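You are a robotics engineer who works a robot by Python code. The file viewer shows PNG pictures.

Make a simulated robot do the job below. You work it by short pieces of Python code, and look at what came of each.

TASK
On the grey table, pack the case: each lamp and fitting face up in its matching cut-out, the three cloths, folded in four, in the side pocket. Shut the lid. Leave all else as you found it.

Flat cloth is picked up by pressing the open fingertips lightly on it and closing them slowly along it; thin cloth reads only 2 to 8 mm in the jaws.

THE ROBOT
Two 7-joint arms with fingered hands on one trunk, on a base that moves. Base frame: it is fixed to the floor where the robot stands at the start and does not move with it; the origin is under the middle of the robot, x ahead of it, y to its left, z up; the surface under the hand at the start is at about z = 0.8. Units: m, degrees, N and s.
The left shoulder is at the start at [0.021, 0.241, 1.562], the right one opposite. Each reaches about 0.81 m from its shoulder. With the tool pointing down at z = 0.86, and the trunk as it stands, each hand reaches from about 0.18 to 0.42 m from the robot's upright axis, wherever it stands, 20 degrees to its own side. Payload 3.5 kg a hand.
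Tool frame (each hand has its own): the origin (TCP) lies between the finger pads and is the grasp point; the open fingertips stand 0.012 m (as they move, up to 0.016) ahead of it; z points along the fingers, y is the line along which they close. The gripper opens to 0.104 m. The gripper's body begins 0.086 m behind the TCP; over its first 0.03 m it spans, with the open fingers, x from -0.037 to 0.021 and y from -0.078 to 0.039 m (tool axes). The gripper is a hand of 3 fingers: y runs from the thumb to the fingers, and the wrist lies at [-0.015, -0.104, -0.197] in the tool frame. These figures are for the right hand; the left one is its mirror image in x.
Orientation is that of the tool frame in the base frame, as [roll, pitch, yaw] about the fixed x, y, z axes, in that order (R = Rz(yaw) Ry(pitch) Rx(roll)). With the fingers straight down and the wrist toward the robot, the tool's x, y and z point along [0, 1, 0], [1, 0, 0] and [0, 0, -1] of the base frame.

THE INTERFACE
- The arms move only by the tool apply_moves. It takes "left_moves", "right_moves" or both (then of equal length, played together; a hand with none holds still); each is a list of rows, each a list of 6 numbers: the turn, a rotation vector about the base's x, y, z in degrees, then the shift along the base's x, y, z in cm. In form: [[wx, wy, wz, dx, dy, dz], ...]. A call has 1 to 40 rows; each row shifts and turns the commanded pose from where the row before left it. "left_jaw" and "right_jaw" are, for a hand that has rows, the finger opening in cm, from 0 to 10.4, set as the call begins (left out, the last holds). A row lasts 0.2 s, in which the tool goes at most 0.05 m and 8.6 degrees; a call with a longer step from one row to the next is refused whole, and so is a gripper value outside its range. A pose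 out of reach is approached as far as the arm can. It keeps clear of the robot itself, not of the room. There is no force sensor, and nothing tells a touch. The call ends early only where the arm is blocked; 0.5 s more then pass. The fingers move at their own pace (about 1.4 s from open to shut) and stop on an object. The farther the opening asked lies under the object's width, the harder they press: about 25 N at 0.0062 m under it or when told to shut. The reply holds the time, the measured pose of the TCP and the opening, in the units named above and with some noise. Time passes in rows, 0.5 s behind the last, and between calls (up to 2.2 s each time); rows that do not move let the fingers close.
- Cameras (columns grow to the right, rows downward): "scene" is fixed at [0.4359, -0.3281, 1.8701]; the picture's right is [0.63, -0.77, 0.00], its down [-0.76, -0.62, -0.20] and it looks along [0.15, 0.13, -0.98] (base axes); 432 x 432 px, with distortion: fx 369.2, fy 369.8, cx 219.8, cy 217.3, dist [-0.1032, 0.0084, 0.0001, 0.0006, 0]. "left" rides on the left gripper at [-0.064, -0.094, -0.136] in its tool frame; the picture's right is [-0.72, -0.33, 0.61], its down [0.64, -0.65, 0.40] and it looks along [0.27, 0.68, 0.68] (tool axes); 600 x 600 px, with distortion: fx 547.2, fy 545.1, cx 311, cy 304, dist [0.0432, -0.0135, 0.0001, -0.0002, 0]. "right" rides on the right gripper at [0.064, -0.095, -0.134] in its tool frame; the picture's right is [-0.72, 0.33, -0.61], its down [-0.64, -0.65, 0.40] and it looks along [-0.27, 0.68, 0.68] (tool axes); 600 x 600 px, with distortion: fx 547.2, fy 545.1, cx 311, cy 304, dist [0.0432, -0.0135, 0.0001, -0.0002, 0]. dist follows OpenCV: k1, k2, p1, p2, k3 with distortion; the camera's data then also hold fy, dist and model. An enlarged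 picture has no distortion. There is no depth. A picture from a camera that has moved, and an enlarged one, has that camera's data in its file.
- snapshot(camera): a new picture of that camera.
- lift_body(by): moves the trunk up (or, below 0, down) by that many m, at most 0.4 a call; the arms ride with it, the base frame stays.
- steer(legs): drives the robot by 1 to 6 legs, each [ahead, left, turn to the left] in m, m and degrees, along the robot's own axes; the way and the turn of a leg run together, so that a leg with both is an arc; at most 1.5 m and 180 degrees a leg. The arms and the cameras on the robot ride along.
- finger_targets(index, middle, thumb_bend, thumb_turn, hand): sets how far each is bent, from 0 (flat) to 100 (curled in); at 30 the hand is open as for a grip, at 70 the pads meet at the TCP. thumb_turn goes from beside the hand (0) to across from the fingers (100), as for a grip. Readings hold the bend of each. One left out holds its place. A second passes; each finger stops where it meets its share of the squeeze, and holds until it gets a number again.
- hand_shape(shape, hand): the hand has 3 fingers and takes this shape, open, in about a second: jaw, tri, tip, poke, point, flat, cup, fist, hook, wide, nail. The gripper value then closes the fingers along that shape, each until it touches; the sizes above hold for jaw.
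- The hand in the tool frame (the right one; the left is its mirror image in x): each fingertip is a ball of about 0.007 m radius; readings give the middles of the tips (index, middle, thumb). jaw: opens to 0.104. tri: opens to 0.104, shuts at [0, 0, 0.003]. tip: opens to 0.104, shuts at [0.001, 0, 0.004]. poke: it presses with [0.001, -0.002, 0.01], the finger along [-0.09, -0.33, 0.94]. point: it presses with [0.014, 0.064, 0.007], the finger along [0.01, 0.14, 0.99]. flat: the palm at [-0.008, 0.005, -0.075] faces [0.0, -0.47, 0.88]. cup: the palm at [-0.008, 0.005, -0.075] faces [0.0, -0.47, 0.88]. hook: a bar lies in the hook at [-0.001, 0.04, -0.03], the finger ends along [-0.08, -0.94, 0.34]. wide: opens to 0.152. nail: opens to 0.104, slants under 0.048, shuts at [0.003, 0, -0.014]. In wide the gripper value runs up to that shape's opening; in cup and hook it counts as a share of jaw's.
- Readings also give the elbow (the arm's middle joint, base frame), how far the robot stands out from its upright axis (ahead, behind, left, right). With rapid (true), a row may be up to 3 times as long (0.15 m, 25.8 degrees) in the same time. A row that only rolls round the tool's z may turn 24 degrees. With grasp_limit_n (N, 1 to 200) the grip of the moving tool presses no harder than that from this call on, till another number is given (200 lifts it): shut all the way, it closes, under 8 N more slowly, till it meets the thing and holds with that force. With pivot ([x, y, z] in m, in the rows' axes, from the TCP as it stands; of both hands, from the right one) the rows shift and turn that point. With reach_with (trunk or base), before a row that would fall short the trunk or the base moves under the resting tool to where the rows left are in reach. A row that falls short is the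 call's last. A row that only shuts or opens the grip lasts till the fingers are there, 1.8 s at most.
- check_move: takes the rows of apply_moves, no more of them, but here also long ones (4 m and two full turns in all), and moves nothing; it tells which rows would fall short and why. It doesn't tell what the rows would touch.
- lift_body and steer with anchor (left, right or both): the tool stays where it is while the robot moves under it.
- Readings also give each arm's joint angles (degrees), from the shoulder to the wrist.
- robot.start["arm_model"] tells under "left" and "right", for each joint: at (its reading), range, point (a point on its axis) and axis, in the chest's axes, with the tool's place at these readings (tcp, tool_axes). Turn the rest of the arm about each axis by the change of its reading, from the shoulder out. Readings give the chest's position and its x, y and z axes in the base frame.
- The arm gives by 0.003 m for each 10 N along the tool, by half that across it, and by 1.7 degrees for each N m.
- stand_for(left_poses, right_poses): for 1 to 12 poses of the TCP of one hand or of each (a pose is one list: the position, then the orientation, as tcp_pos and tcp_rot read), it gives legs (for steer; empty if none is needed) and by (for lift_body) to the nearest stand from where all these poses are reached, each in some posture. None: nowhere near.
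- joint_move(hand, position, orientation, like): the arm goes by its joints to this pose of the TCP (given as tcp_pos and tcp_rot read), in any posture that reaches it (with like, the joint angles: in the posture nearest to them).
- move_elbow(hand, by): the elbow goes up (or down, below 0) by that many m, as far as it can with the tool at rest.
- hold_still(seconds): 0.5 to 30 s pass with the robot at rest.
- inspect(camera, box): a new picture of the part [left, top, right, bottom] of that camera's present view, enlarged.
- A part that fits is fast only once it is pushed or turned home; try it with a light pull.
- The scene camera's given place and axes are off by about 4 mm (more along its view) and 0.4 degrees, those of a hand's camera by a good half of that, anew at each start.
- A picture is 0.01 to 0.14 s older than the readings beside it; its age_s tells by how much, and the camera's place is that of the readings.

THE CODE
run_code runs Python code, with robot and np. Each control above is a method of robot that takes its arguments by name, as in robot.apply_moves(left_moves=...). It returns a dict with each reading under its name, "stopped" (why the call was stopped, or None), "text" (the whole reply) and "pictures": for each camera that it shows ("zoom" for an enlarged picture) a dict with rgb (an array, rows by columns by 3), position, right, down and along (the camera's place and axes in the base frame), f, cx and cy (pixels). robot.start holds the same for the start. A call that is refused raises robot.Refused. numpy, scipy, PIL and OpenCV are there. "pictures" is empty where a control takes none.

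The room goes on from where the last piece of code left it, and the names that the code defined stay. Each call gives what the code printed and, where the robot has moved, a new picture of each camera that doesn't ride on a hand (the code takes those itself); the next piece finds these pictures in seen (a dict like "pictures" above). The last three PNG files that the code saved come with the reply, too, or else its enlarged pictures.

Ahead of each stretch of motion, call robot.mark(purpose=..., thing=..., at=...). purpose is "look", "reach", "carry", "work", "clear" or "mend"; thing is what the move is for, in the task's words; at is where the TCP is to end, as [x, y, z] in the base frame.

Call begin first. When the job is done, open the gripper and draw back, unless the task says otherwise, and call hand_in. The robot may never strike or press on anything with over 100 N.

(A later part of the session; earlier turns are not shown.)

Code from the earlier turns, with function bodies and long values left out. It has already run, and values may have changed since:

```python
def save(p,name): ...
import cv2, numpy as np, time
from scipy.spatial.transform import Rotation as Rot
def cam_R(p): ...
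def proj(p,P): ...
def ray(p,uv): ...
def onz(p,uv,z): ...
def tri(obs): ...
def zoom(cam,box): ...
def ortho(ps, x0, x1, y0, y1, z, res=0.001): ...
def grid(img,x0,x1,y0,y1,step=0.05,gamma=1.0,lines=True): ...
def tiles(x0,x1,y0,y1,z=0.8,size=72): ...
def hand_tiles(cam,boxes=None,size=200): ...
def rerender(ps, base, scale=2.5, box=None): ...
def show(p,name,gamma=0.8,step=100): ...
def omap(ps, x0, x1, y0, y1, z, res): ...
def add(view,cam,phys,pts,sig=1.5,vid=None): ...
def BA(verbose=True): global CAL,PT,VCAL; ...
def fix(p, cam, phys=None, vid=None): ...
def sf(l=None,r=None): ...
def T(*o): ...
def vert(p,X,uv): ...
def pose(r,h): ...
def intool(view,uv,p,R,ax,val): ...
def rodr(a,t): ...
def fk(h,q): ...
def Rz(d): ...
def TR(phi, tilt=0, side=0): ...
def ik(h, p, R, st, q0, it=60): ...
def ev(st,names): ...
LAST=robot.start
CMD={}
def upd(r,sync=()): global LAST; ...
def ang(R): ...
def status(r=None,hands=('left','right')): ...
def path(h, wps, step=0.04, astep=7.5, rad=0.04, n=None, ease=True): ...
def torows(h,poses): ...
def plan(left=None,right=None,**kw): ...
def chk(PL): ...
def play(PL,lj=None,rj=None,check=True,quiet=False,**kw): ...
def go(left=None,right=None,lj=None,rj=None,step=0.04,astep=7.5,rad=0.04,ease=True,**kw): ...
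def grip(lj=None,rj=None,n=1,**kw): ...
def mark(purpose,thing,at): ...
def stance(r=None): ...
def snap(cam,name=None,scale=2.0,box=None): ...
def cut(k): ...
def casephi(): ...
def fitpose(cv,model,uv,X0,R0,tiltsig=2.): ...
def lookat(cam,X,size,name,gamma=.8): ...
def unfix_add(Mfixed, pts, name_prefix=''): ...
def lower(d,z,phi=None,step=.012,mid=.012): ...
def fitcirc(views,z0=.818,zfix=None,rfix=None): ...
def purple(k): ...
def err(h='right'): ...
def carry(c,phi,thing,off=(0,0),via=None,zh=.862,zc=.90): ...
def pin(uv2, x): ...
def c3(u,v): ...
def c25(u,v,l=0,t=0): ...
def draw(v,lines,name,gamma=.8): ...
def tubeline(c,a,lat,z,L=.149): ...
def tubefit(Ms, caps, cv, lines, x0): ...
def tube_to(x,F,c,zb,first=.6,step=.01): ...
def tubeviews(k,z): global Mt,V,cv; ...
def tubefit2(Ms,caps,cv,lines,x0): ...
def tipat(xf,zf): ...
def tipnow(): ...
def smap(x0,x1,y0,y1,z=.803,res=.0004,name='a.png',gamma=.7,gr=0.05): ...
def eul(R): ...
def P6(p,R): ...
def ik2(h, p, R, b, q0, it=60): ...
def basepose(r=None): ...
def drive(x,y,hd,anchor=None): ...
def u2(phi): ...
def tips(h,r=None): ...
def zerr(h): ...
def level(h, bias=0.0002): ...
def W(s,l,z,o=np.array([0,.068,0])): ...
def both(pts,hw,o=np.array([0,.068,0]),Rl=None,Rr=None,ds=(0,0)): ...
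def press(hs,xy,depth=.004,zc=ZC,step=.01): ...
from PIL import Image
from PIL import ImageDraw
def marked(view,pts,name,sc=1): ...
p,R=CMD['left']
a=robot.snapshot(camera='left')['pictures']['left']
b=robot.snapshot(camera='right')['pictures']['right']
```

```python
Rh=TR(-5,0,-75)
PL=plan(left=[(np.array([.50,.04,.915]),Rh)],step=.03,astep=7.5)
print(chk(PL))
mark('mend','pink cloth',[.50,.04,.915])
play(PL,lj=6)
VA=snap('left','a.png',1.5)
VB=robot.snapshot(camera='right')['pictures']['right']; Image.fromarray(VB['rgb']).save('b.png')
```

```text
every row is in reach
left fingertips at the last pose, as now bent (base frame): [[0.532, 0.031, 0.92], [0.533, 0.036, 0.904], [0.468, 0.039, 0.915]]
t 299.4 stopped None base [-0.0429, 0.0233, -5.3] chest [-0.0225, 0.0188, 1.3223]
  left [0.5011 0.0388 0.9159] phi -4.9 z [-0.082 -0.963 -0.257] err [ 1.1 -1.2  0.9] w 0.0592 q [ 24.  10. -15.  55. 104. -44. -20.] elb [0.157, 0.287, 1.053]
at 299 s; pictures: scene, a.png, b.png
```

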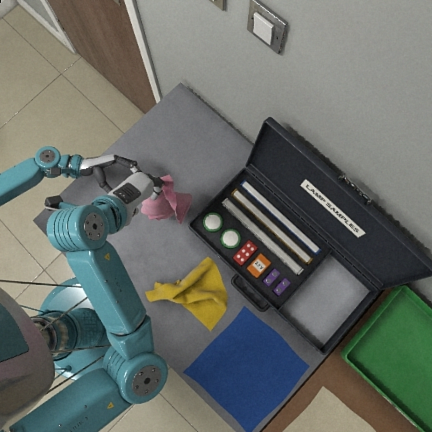

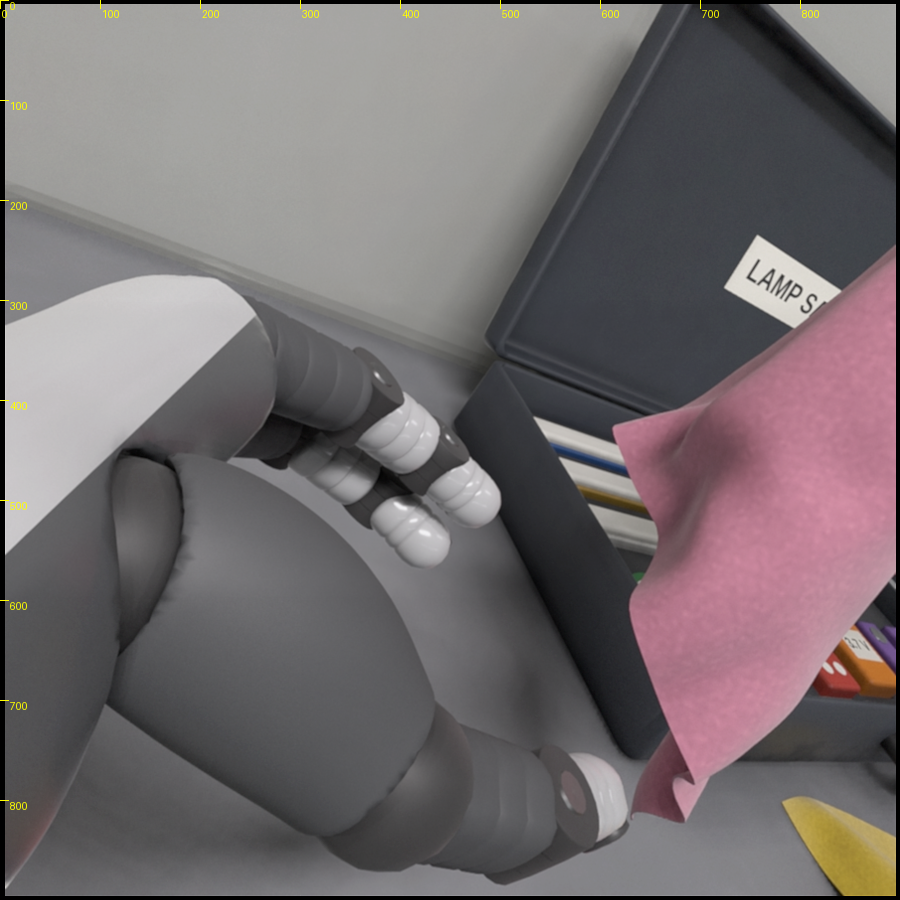

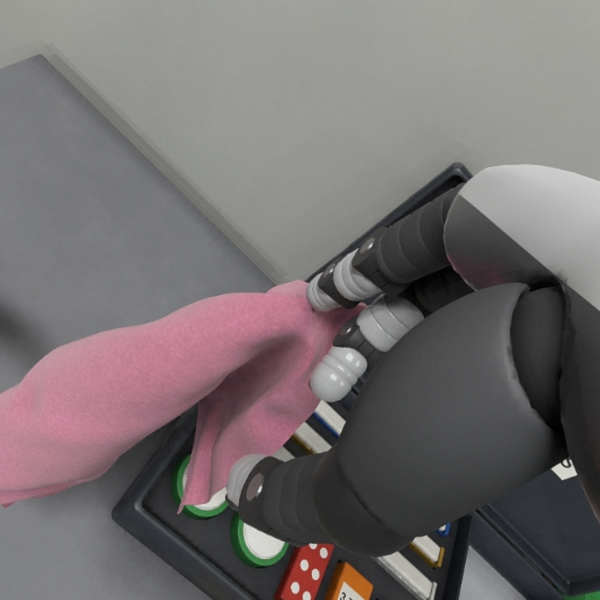

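```python
VAf=fix(VA,'left'); af=fix(a,'left')
print(T((VAf,(614,426)),(af,(580,197))))
zs=lookat('scene',np.array([.53,-.06,.93]),100,'a.png')
Image.fromarray(a['rgb'][130:260,500:600]).resize((500,650),Image.BICUBIC).save('b.png')
```

```text
(array([ 0.5743, -0.0395,  0.9315]), array([1.3, 1.3]))
at 299 s; pictures: a.png, b.png
```

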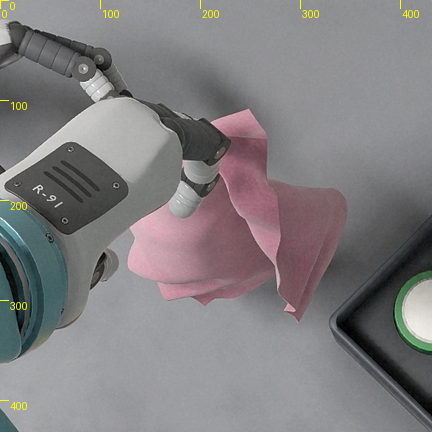

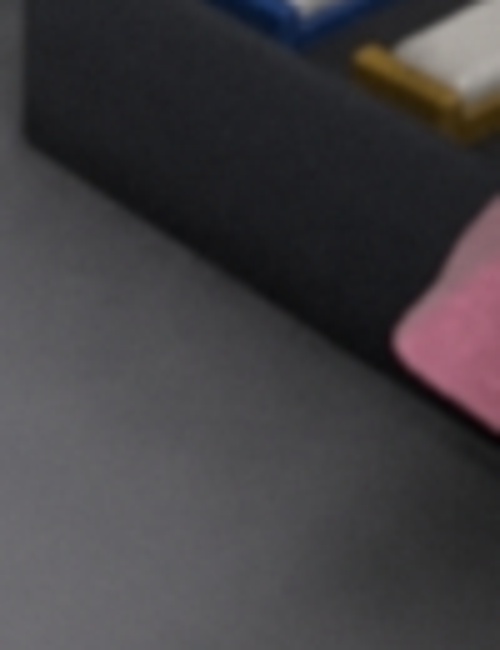

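```python
zf=fix(zs,'scene')
for uv in [(614,426),(632,600),(633,817),(684,822),(693,784)]:
    print(uv,[ (q,T((VAf,uv),(zf,q))[0].round(3),T((VAf,uv),(zf,q))[1][0]) for q in [(248,110),(300,320),(205,305),(165,298)]], T((VAf,uv),(af,(580,197))))
im=Image.fromarray(zs['rgb']).resize((864,864),Image.BICUBIC); dr=ImageDraw.Draw(im)
c0=VAf['position']
for uv,col in [((614,426),(0,255,0)),((632,600),(255,255,0)),((633,817),(0,255,255))]:
    X=onz(VAf,uv,.85); dd=(X-c0)/np.linalg.norm(X-c0)
    for t in np.arange(.2,.42,.01):
        u=np.ravel(proj(zf,c0+dd*t))*2; dr.ellipse([u[0]-2,u[1]-2,u[0]+2,u[1]+2],fill=col)
        if round(t*100)%4==0: dr.text((u[0]+4,u[1]),'%.2f'%t,fill=col)
    print(uv,[(t,(c0+dd*t).round(3)) for t in (.24,.28,.32)])
im.save('a.png')
```

```text
(614, 426) [((248, 110), array([ 0.584, -0.036,  0.934]), np.float64(11.4)), ((300, 320), array([ 0.558, -0.105,  0.908]), np.float64(52.4)), ((205, 305), array([ 0.525, -0.059,  0.926]), np.float64(50.3)), ((165, 298), array([ 0.511, -0.039,  0.934]), np.float64(49.3))] (array([ 0.5743, -0.0395,  0.9315]), array([1.3, 1.3]))
(632, 600) [((248, 110), array([ 0.564, -0.036,  0.906]), np.float64(36.5)), ((300, 320), array([ 0.541, -0.117,  0.861]), np.float64(23.9)), ((205, 305), array([ 0.51 , -0.067,  0.889]), np.float64(27.3)), ((165, 298), array([ 0.498, -0.047,  0.9  ]), np.float64(28.4))] (array([ 0.5673, -0.0649,  0.8973]), array([28.1, 28.1]))
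(633, 817) [((248, 110), array([ 0.539, -0.026,  0.88 ]), np.float64(63.6)), ((300, 320), array([ 0.514, -0.118,  0.805]), np.float64(10.0)), ((205, 305), array([ 0.488, -0.068,  0.842]), np.float64(0.0)), ((165, 298), array([ 0.478, -0.047,  0.858]), np.float64(3.8))] (array([0.4561, 0.0982, 1.0182]), array([50., 50.]))
(684, 822) [((248, 110), array([ 0.534, -0.029,  0.893]), np.float64(66.7)), ((300, 320), array([ 0.507, -0.122,  0.822]), np.float64(15.4)), ((205, 305), array([ 0.483, -0.072,  0.856]), np.float64(4.5)), ((165, 298), array([ 0.473, -0.051,  0.869]), np.float64(0.4))] (array([0.4589, 0.0896, 1.0128]), array([49.3, 49.3]))
(693, 784) [((248, 110), array([ 0.537, -0.032,  0.898]), np.float64(63.0)), ((300, 320), array([ 0.511, -0.124,  0.833]), np.float64(10.6)), ((205, 305), array([ 0.486, -0.073,  0.865]), np.float64(0.7)), ((165, 298), array([ 0.476, -0.053,  0.878]), np.float64(3.1))] (array([0.4709, 0.067 , 0.9959]), array([47.6, 47.6]))
(614, 426) [(0.24, array([ 0.557, -0.019,  0.94 ])), (0.28, array([ 0.58 , -0.049,  0.928])), (0.32, array([ 0.603, -0.079,  0.916]))]
(632, 600) [(0.24, array([ 0.52 , -0.028,  0.908])), (0.28, array([ 0.537, -0.06 ,  0.891])), (0.32, array([ 0.554, -0.092,  0.873]))]
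(633, 817) [(0.24, array([ 0.475, -0.025,  0.874])), (0.28, array([ 0.484, -0.056,  0.851])), (0.32, array([ 0.494, -0.088,  0.828]))]
at 299 s; pictures: a.png
```

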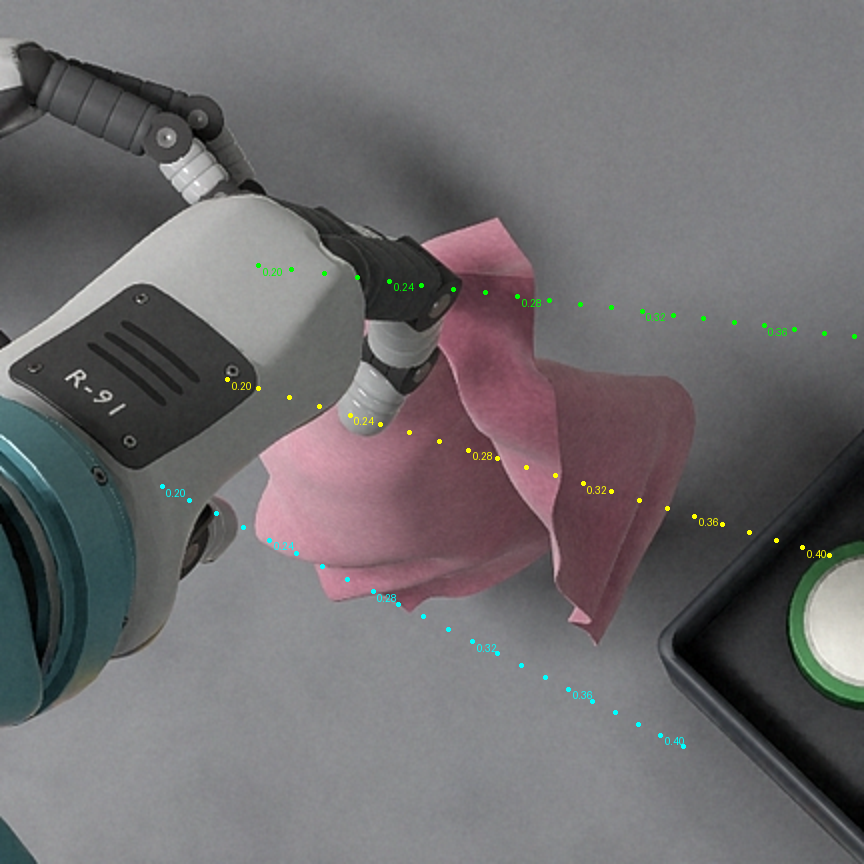

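```python
Sp=tips('right')[0]; p,R=CMD['right']
wp=[(Sp+Rz(k)@(p-Sp)+np.array([-.02,-.01,0])*k/75,Rz(k)@R) for k in (25,50,75)]
go(right=wp,step=.02,astep=6)
robot.hold_still(seconds=1.0)
VA2=snap('left','a.png',1.5); VA2f=fix(VA2,'left')
zs=lookat('scene',np.array([.51,-.05,.93]),100); zf=fix(zs,'scene')
show(zs,'b.png'); print(tips('right'))
```

```text
t 302.9 stopped None base [-0.0429, 0.0233, -5.3] chest [-0.0225, 0.0189, 1.3223]
  right [ 0.5072 -0.1477  1.141 ] phi 75.1 z [-0. -0. -1.] err [0.5 1.  1. ] w 0.0637 q [ 71.  19. -39.  65.  78. -92. -46.] elb [0.246, -0.327, 1.233]
Traceback (most recent call last):
  File "code123", line 6, in <module>
    zs=lookat('scene',np.array([.51,-.05,.93]),100); zf=fix(zs,'scene')
TypeError: lookat() missing 1 required positional argument: 'name'
at 305 s; pictures: scene, a.png
```

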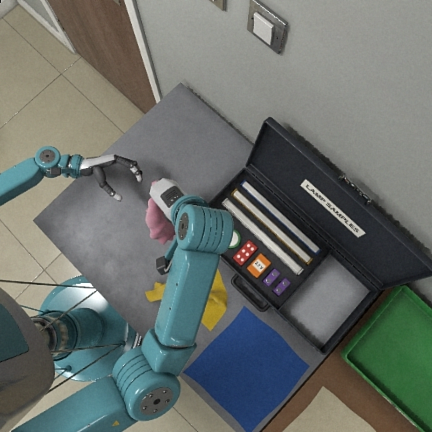

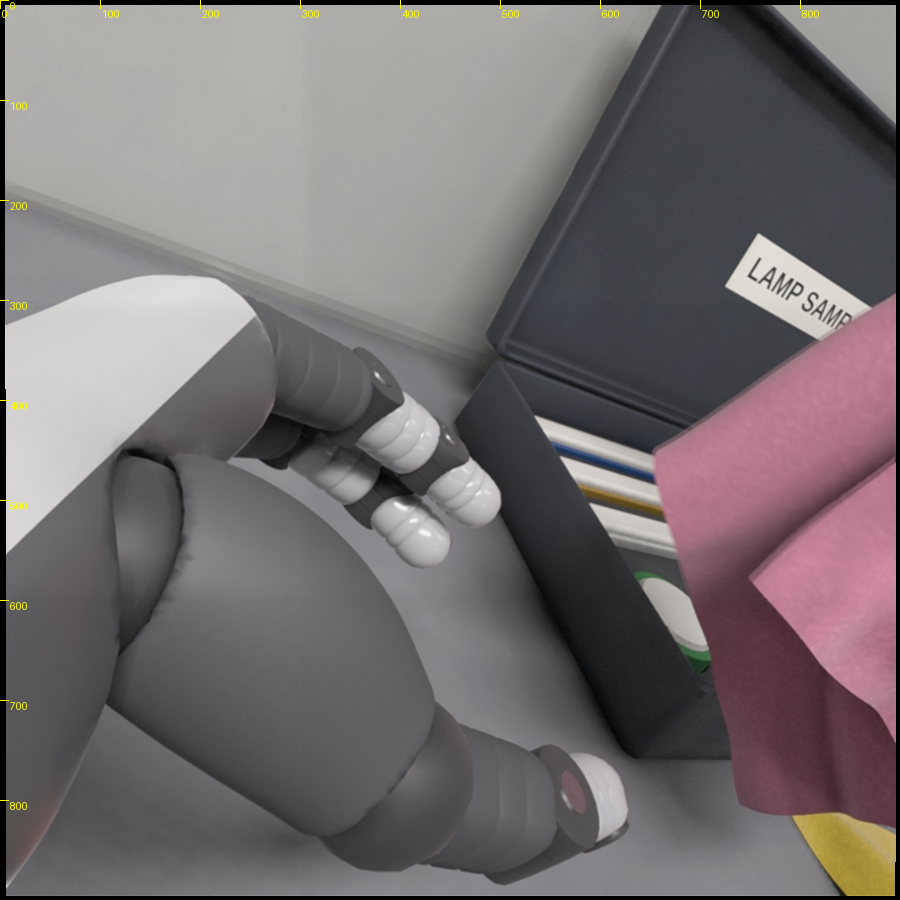

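```python
zs=lookat('scene',np.array([.50,-.06,.93]),100,'b.png'); zf=fix(zs,'scene')
Sp2=tips('right')[0]; print(Sp,Sp2)
def moved(v,Rm,c0,c1):
    q=dict(v); q['position']=c1+Rm@(np.array(v['position'])-c0)
    for k in ('right','down','along'): q[k]=Rm@np.array(v[k])
    return q
VAm=moved(VAf,Rz(75),Sp,Sp2)
X,e=T((VAm,(614,426)),(VA2f,(750,578))); print(X,e,proj(zf,X))
for a_,b_ in [((658,505),(822,668)),((632,600),(880,712)),((700,400),(815,520))]: print(T((VAm,a_),(VA2f,b_)))
VB=snap('right','c.png',1.5); VBf=fix(VB,'right'); print(proj(VBf,X))
```

```text
[ 0.5351 -0.0839  1.1372] [ 0.5159 -0.0936  1.1369]
[ 0.5037 -0.039   0.9299] [5.5 5.5] [194.9058 190.2526]
(array([ 0.4865, -0.0726,  0.9223]), array([0.1, 0.1]))
(array([ 0.4695, -0.0939,  0.9114]), array([8.5, 8.5]))
(array([ 0.5099, -0.0529,  0.9523]), array([2.4, 2.4]))
[192.0575 521.4332]
at 306 s; pictures: b.png, c.png
```

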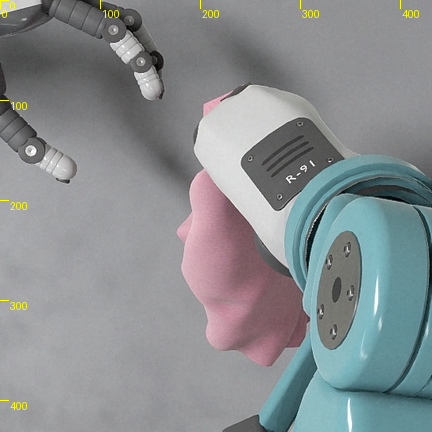

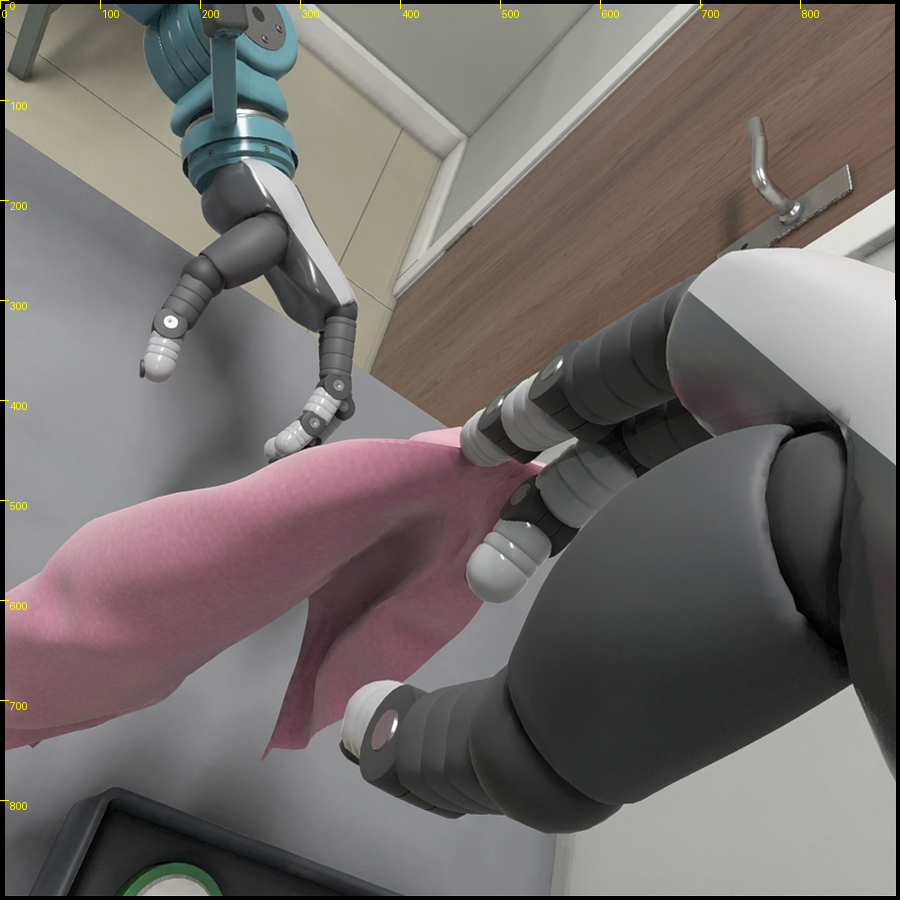

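```python
X,e=T((zf,(177,233)),(VA2f,(750,578))); print(X,e); print(T((zf,(177,233)),(VA2f,(750,578)),(VAm,(614,426))))
c0=VA2f['position']
for uv in [(655,454),(738,803),(822,668),(880,712)]:
    Y=onz(VA2f,uv,.85); dd=(Y-c0)/np.linalg.norm(Y-c0); print(uv,[(t,(c0+dd*t).round(3)) for t in (.26,.30,.34)])
```

```text
[ 0.4907 -0.0434  0.9334] [15.4 15.4]
(array([ 0.4904, -0.0432,  0.9312]), array([14.9, 16.1,  2.3]))
(655, 454) [(0.26, array([ 0.557, -0.043,  0.935])), (0.3, array([ 0.578, -0.075,  0.923])), (0.34, array([ 0.599, -0.107,  0.911]))]
(738, 803) [(0.26, array([ 0.469, -0.057,  0.884])), (0.3, array([ 0.477, -0.091,  0.864])), (0.34, array([ 0.485, -0.125,  0.844]))]
(822, 668) [(0.26, array([ 0.486, -0.072,  0.923])), (0.3, array([ 0.497, -0.108,  0.909])), (0.34, array([ 0.507, -0.144,  0.895]))]
(880, 712) [(0.26, array([ 0.47 , -0.077,  0.926])), (0.3, array([ 0.477, -0.114,  0.912])), (0.34, array([ 0.485, -0.151,  0.899]))]
at 306 s; pictures: none, as the robot has not moved
```

```python
VA2=snap('left',None,1.5); VA2f=fix(VA2,'left')
zs=lookat('scene',np.array([.49,-.06,.93]),72,'c.png'); zf=fix(zs,'scene')
def rays(vsrc,uvs,vdst,name,t0=.18,t1=.40,sc=2):
    im=Image.fromarray(vdst['rgb']); im=im.resize((im.width*sc,im.height*sc),Image.BICUBIC); dr=ImageDraw.Draw(im); c0=vsrc['position']
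    for uv,col in zip(uvs,[(0,255,0),(255,255,0),(0,255,255),(255,0,0),(255,255,255)]):
        X=onz(vsrc,uv,.5); dd=(X-c0)/np.linalg.norm(X-c0)
        if dd@vsrc['along']<0: dd=-dd
        for t in np.arange(t0,t1,.01):
            u=np.ravel(proj(vdst,c0+dd*t))*sc; dr.ellipse([u[0]-2,u[1]-2,u[0]+2,u[1]+2],fill=col)
            if round(t*100)%4==0: dr.text((u[0]+4,u[1]),'%.2f'%t,fill=col)
    im.save(name)
rays(VA2f,[(750,578),(655,454),(738,803),(822,668),(880,712)],zf,'a.png')
show(VA2,'b.png')
```

```text
at 306 s; pictures: c.png, a.png, b.png
```

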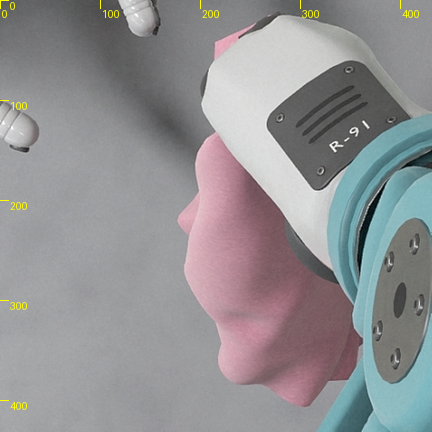

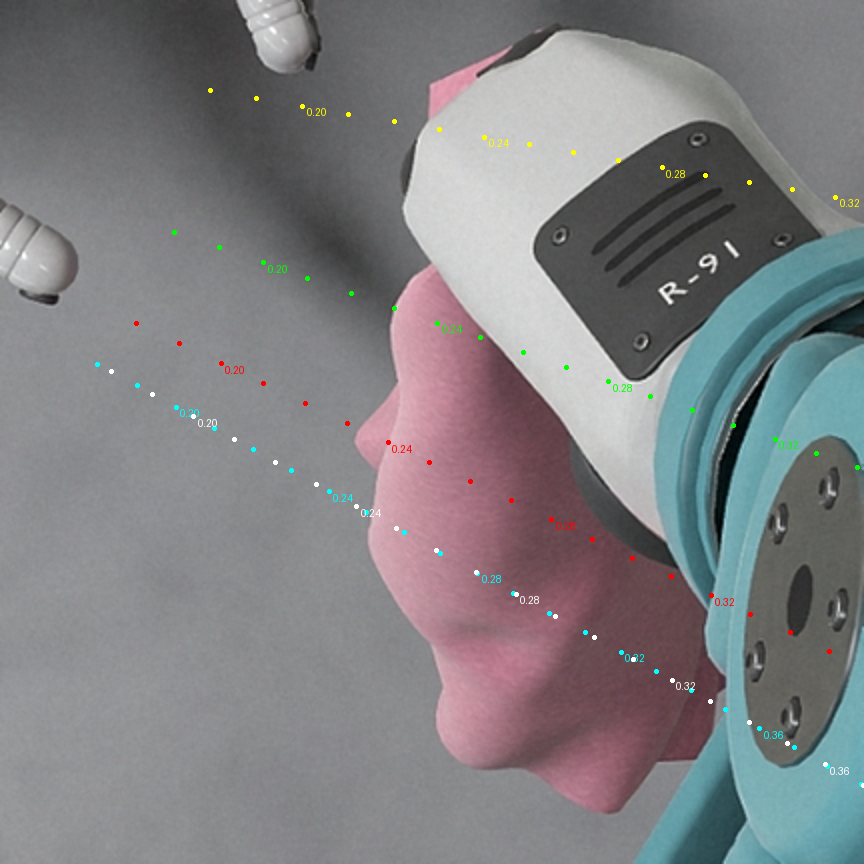

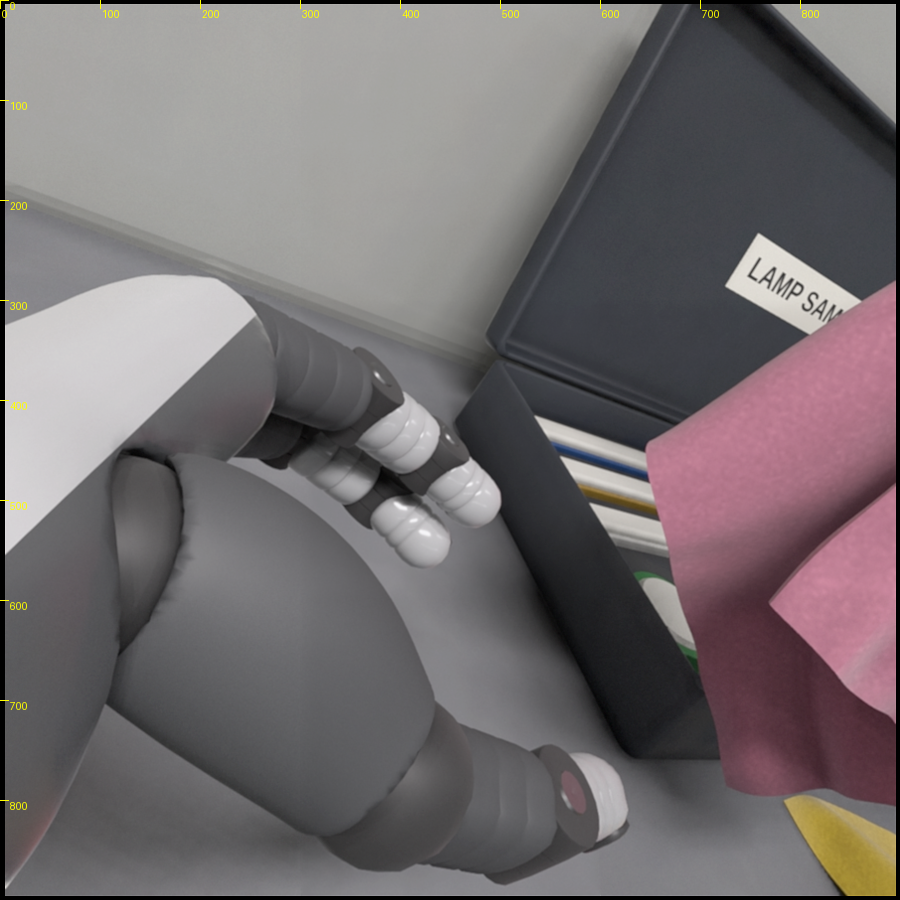

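```python
robot.hold_still(seconds=3)
s1=robot.snapshot(camera='left')['pictures']['left']
VA2=robot.inspect(camera='left',box=[380,250,600,470])['pictures']['zoom']; VA2f=fix(VA2,'left')
zs=lookat('scene',np.array([.49,-.06,.93]),72,'c.png'); zf=fix(zs,'scene')
VA3=robot.inspect(camera='left',box=[380,250,600,470])['pictures']['zoom']
show(VA2,'a.png'); show(VA3,'b.png')
```

```text
at 309 s; pictures: scene, c.png, a.png, b.png
```

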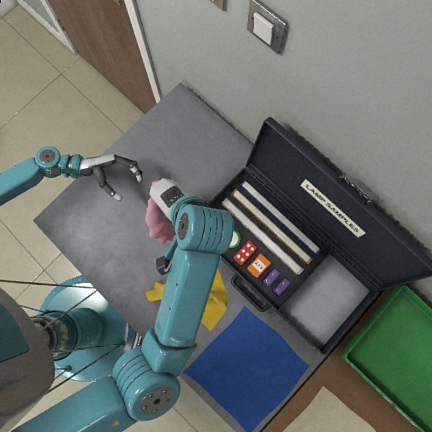

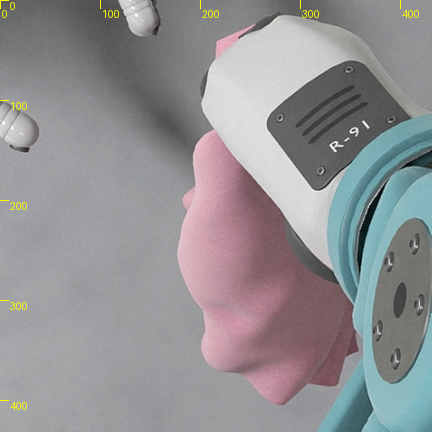

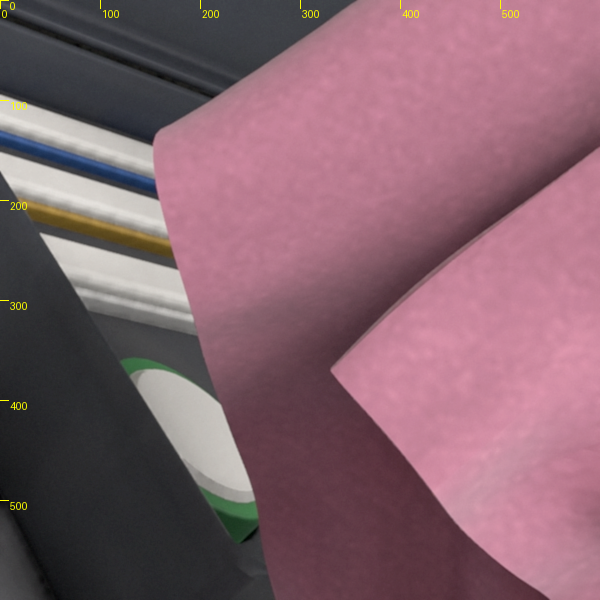

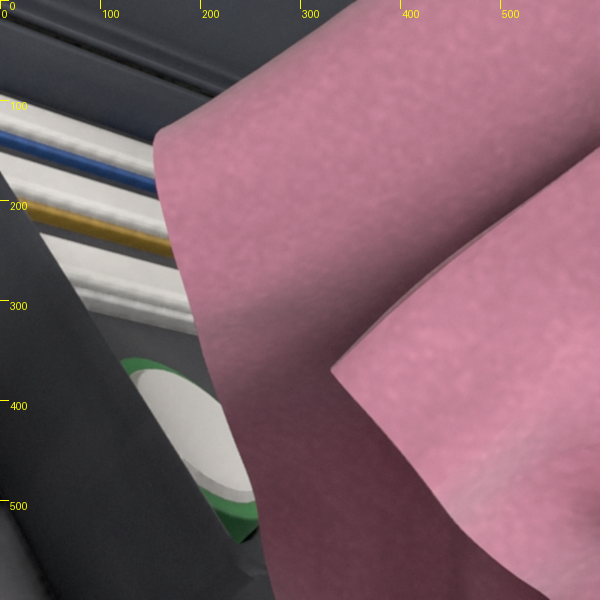

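```python
X,e=T((zf,(182,201)),(VA2f,(330,370))); print(X,e)
rays(VA2f,[(330,370),(460,528),(430,275),(155,133)],zf,'a.png')
c0=VA2f['position']
for uv in [(330,370),(460,528),(430,275),(155,133)]:
    Y=onz(VA2f,uv,.85); dd=(Y-c0)/np.linalg.norm(Y-c0); print(uv,[(t,(c0+dd*t).round(3)) for t in (.23,.26,.30)])
```

```text
[ 0.4944 -0.0406  0.9342] [10.9 10.9]
(330, 370) [(0.23, array([ 0.504, -0.036,  0.936])), (0.26, array([ 0.516, -0.062,  0.926])), (0.3, array([ 0.531, -0.097,  0.913]))]
(460, 528) [(0.23, array([ 0.479, -0.045,  0.933])), (0.26, array([ 0.487, -0.072,  0.923])), (0.3, array([ 0.498, -0.108,  0.909]))]
(430, 275) [(0.23, array([ 0.506, -0.042,  0.955])), (0.26, array([ 0.518, -0.068,  0.947])), (0.3, array([ 0.533, -0.104,  0.937]))]
(155, 133) [(0.23, array([ 0.542, -0.019,  0.945])), (0.26, array([ 0.558, -0.043,  0.936])), (0.3, array([ 0.58 , -0.074,  0.924]))]
at 309 s; pictures: a.png
```

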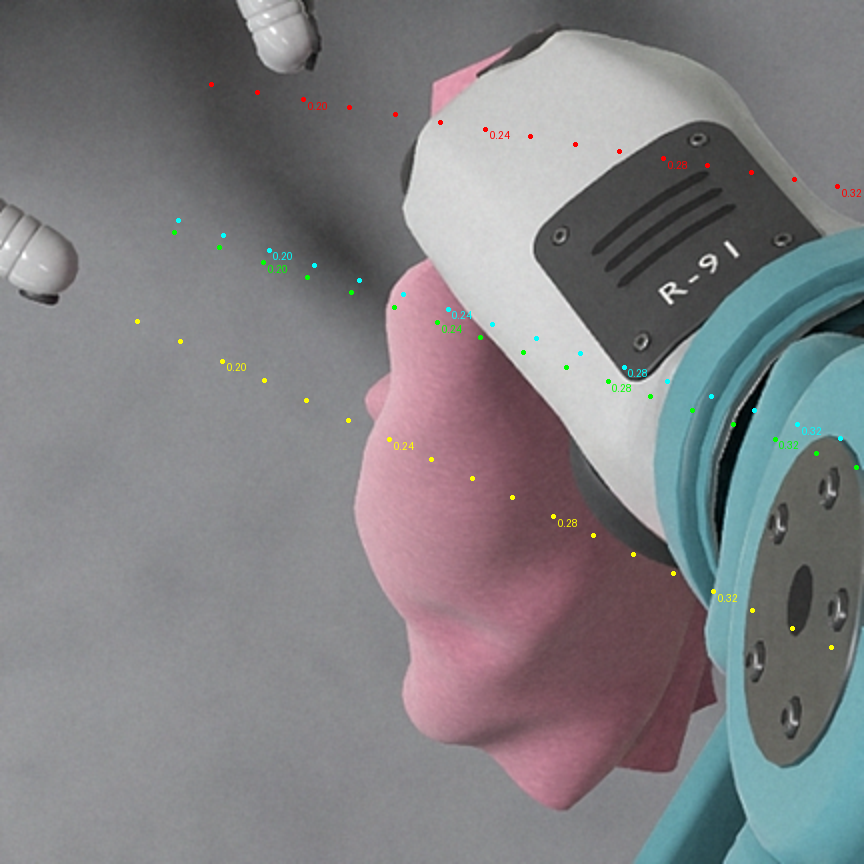

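```python
Rg=TR(-20,0,-76); G=np.array([.497,-.059,.945])
go(left=[(G-Rg[:,2]*.055,Rg)],lj=4.2,step=.02,astep=5)
VA4=robot.inspect(camera='left',box=[260,200,600,540])['pictures']['zoom']; VA4f=fix(VA4,'left'); show(VA4,'a.png')
```

```text
t 310.2 stopped None base [-0.0429, 0.0233, -5.3] chest [-0.0225, 0.019, 1.3223]
  left [ 0.5159 -0.0092  0.9589] phi -20.2 z [-0.335 -0.911 -0.242] err [ 0.6 -0.3  0.6] w 0.0413 q [ 43.   4. -18.  32. 104. -59. -24.] elb [0.234, 0.252, 1.108]
at 310 s; pictures: scene, a.png
```

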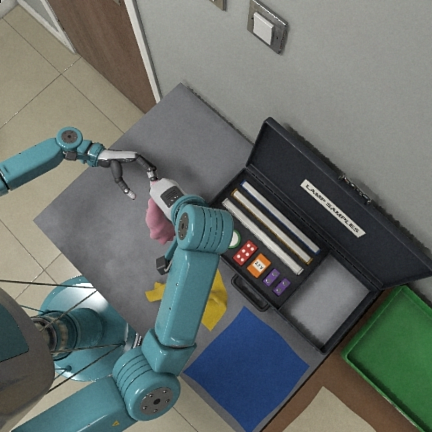

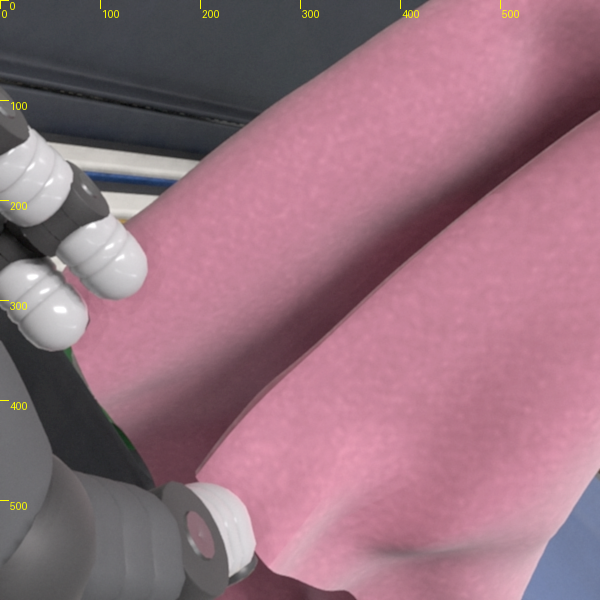

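```python
print(T((VA2f,(330,370)),(VA4f,(196,473))))
print(T((VA2f,(460,528)),(VA4f,(272,570))))
print(T((VA2f,(430,275)),(VA4f,(275,385))))
print(tips('left'))
```

```text
(array([ 0.5054, -0.0411,  0.935 ]), array([1.1, 1.1]))
(array([ 0.481 , -0.0504,  0.9306]), array([0.4, 0.4]))
(array([ 0.5117, -0.0595,  0.9517]), array([3., 3.]))
[[ 0.5403 -0.024   0.9636]
 [ 0.5416 -0.0205  0.9471]
 [ 0.4876 -0.0022  0.9583]]
at 310 s; pictures: none, as the robot has not moved
```

```python
G=np.array([.4965,-.0595,.946])
go(left=[(G,None)],step=.015)
s1=robot.snapshot(camera='left')['pictures']['left']
grip(lj=0,n=4,grasp_limit_n=12)
s2=robot.snapshot(camera='left')['pictures']['left']
Image.fromarray(np.hstack([s1['rgb'],s2['rgb']])).save('b.png')
```

```text
t 311.9 stopped None base [-0.0429, 0.0233, -5.3] chest [-0.0224, 0.019, 1.3223]
  left [ 0.4974 -0.0604  0.9466] phi -20.1 z [-0.333 -0.911 -0.242] err [ 0.9 -0.9  0.6] w 0.0413 q [ 41.  -1. -19.  34. 102. -54. -25.] elb [0.223, 0.226, 1.099]
t 313.8 stopped None base [-0.0429, 0.0233, -5.3] chest [-0.0225, 0.019, 1.3223]
  left [ 0.4974 -0.06    0.9464] phi -20.1 z [-0.333 -0.911 -0.244] err [ 0.9 -0.5  0.4] w 0.0 q [ 41.  -1. -19.  34. 102. -54. -25.] elb [0.222, 0.226, 1.099]
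at 314 s; pictures: scene, b.png
```

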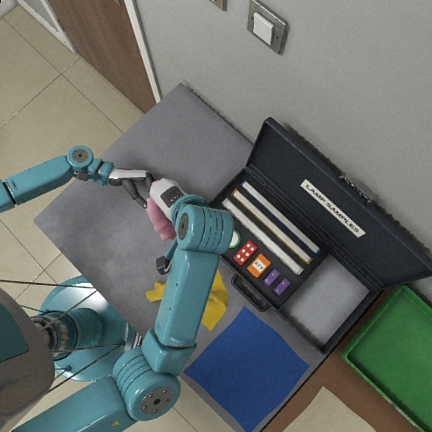

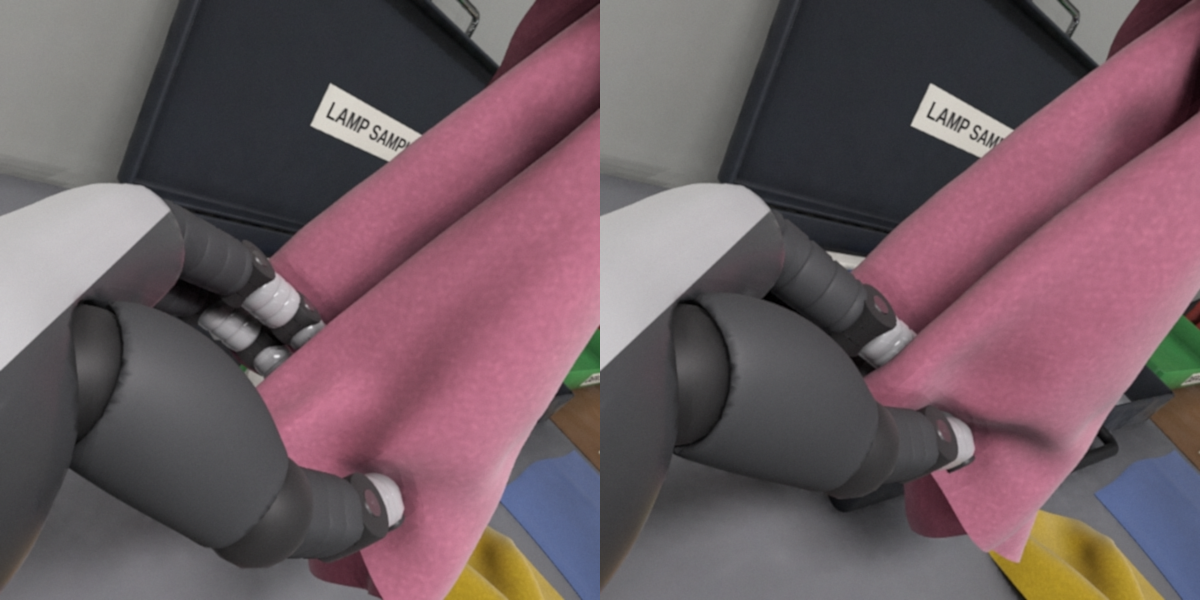

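```python
S0=tips('right')[0]; pR,RR=CMD['right']; off=RR.T@(S0-pR)
S1=np.array([.60,-.052,1.066]); Lw=[]; Rw=[]
for k in np.linspace(0,1,7)[1:]:
    th=np.radians(10+80*k); S=S0+(S1-S0)*k; Rr=TR(75+(4-75)*k)
    dirh=u2(85.5+30*(1-k)); Lp=S+.194*(np.sin(th)*dirh-np.cos(th)*np.array([0,0,1.]))
    Lw.append((Lp+[0,0,.004*k],TR(-20+8*k,0,-76*(1-k)))); Rw.append((S-Rr@off,Rr))
PL=dict(left=None,right=None)
n=18
from scipy.spatial.transform import Slerp
def dense(h,wp,n):
    P=[CMD[h][0]]+[w[0] for w in wp]; Rs=[CMD[h][1]]+[w[1] for w in wp]; tt=np.linspace(0,1,len(P)); sl=Slerp(tt,Rot.from_matrix(Rs))
    s=np.linspace(0,1,n+1)[1:]; s=.5*s+.5*(3*s**2-2*s**3)
    return [(np.array([np.interp(q,tt,[p[i] for p in P]) for i in range(3)]),sl(min(q,1)).as_matrix()) for q in s]
PL=dict(left=dense('left',Lw,n),right=dense('right',Rw,n)); print(chk(PL))
mark('mend','pink cloth',Lw[-1][0])
play(PL)
a=robot.snapshot(camera='left')['pictures']['left']; b=robot.snapshot(camera='right')['pictures']['right']
Image.fromarray(np.hstack([a['rgb'],b['rgb']])).save('b.png')
z=lookat('scene',np.array([.6,.04,1.0]),150,'a.png')
```

```text
every row is in reach
left fingertips at the last pose, as now bent (base frame): [[0.616, 0.134, 1.066], [0.618, 0.151, 1.066], [0.61, 0.144, 1.065]]
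right fingertips at the last pose, as now bent (base frame): [[0.6, -0.05, 1.066], [0.569, -0.069, 1.066], [0.522, -0.062, 1.067]]
t 320.7 stopped None base [-0.0429, 0.0233, -5.3] chest [-0.0226, 0.0189, 1.3229]
  left [0.616  0.1405 1.0708] phi -12.1 z [-0.001  0.002 -1.   ] err [ 0.8 -0.9  0.8] w 0.0 q [ 66.  23. -50.  70.  39. -72.  27.] elb [0.29, 0.329, 1.208]
  right [ 0.5452 -0.0598  1.0705] phi 4.3 z [-0.003 -0.    -1.   ] err [0.1 1.  1.6] w 0.0637 q [ 61.   6. -49.  77.  24. -84.  37.] elb [0.241, -0.254, 1.178]
at 321 s; pictures: scene, b.png, a.png
```

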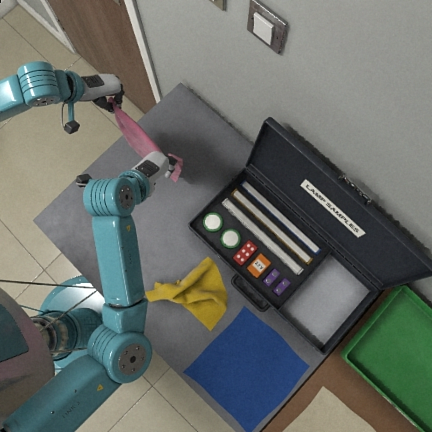

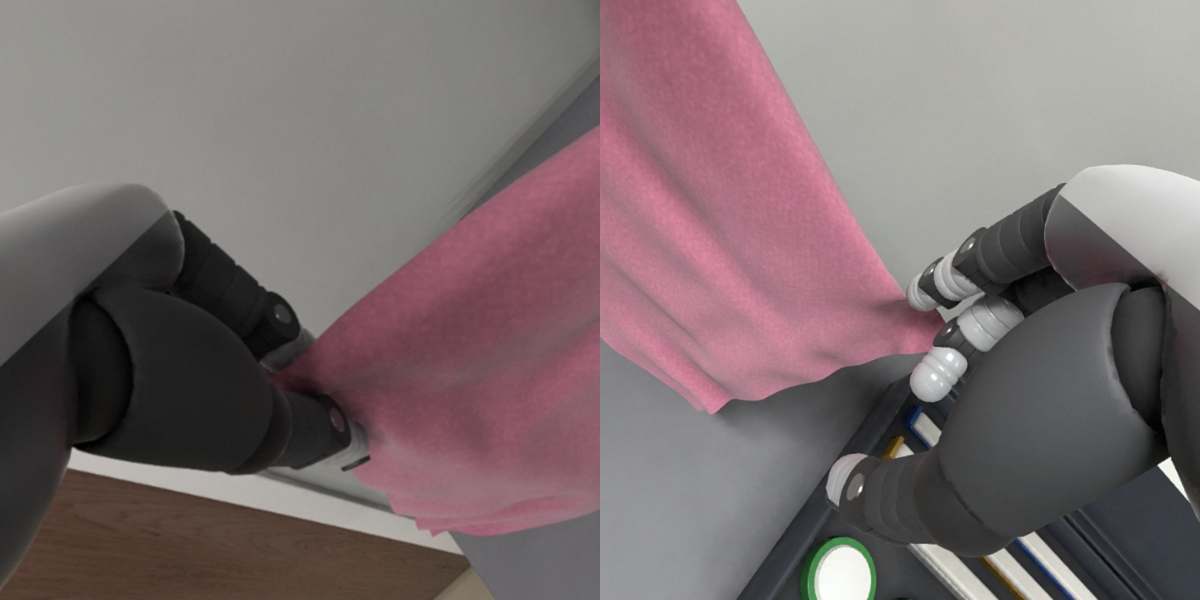

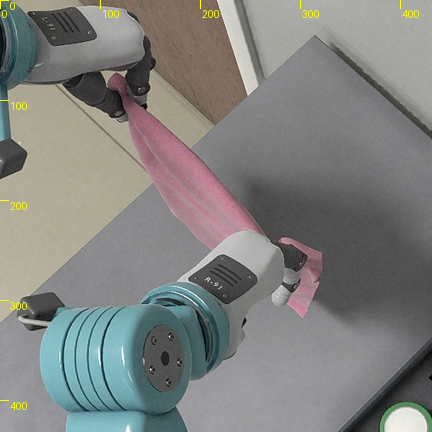

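```python
S0=tips('right')[0]; pR,RR=CMD['right']; off=RR.T@(S0-pR); dl=u2(85.5)
Rr=TR(0,0,70)
wp=[(S0-TR(4*(1-k),0,70*k)@off+np.array([0,0,-.03*k]),TR(4*(1-k),0,70*k)) for k in (.25,.5,.75,1)]
PL=dict(right=dense('right',wp,12)); print(chk(PL))
play(PL,grasp_limit_n=25)
b0=robot.snapshot(camera='right')['pictures']['right']
p,R=CMD['right']; dd=tips('right')[0]-pose(LAST,'left')[0]; print(np.linalg.norm(dd)); dd/=np.linalg.norm(dd)
go(right=[(p+dd*.03,None)],step=.008)
a=robot.snapshot(camera='left')['pictures']['left']; b=robot.snapshot(camera='right')['pictures']['right']
Image.fromarray(np.hstack([b0['rgb'],b['rgb'],a['rgb']])).save('b.png')
```

```text
every row is in reach
right fingertips at the last pose, as now bent (base frame): [[0.6, -0.048, 1.036], [0.568, -0.054, 1.02], [0.521, -0.051, 1.031]]
t 324.2 stopped None base [-0.0429, 0.0233, -5.3] chest [-0.0226, 0.019, 1.3227]
  right [ 0.5451 -0.0545  1.0319] phi -0.4 z [ 0.007  0.938 -0.345] err [0.6 0.6 1.1] w 0.0637 q [ 37.  10. -21.  65.  82. -46.  10.] elb [0.162, -0.279, 1.089]
0.19381827726496526
t 326.0 stopped None base [-0.0429, 0.0233, -5.3] chest [-0.0225, 0.0189, 1.3227]
  right [ 0.5427 -0.0835  1.026 ] phi -0.3 z [ 0.006  0.938 -0.347] err [0.7 1.  0.6] w 0.0637 q [ 37.  12. -18.  64.  85. -49.   7.] elb [0.158, -0.291, 1.09]
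at 327 s; pictures: scene, b.png
```

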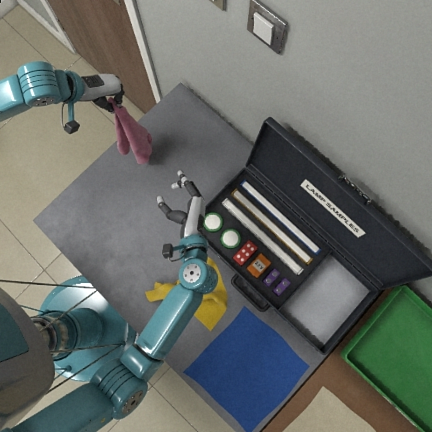

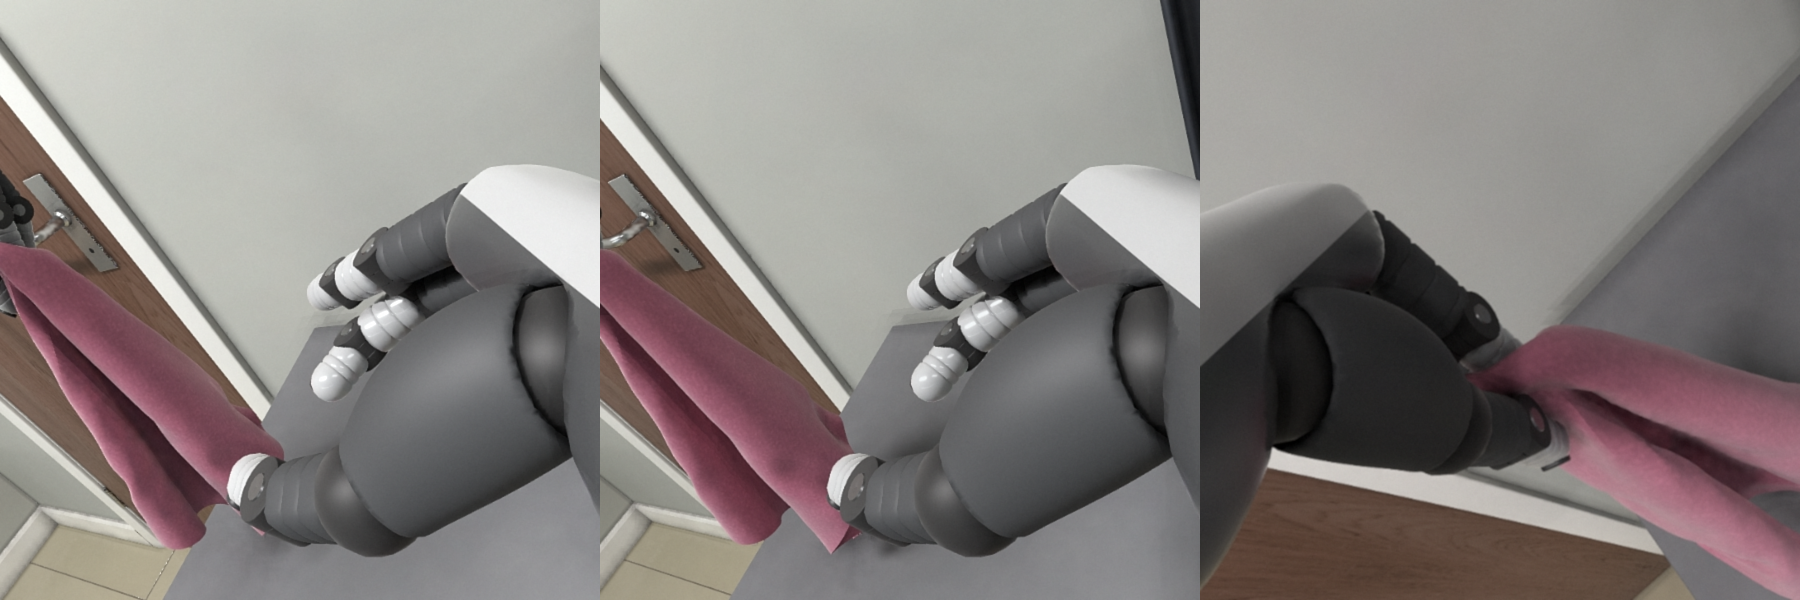

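```python
PL=plan(left=[(np.array([.52,.11,1.14]),TR(-55))],right=[(np.array([.51,-.05,.945]),TR(5,0,76))],step=.02,astep=5); print(chk(PL))
play(PL,rj=4.2)
robot.hold_still(seconds=3)
VB=snap('right','a.png',1.5); VBf=fix(VB,'right')
zs=lookat('scene',np.array([.52,.08,.95]),100,'b.png'); zf=fix(zs,'scene')
```

```text
every row is in reach
left fingertips at the last pose, as now bent (base frame): [[0.516, 0.104, 1.137], [0.529, 0.115, 1.137], [0.518, 0.116, 1.136]]
right fingertips at the last pose, as now bent (base frame): [[0.565, -0.039, 0.95], [0.533, -0.046, 0.934], [0.486, -0.049, 0.945]]
t 330.7 stopped None base [-0.0429, 0.0233, -5.3] chest [-0.0224, 0.0189, 1.3222]
  left [0.5208 0.1091 1.1409] phi -55.1 z [-0.006 -0.    -1.   ] err [ 0.8 -0.9  0.9] w 0.0 q [ 68.  31. -46.  87.  70. -80.  -7.] elb [0.282, 0.372, 1.225]
  right [ 0.5103 -0.0496  0.9459] phi 5.1 z [-0.087  0.966 -0.242] err [0.3 0.4 0.9] w 0.041 q [ 37.   3. -12.  41.  97. -55. -21.] elb [0.165, -0.25, 1.086]
at 334 s; pictures: scene, a.png, b.png
```

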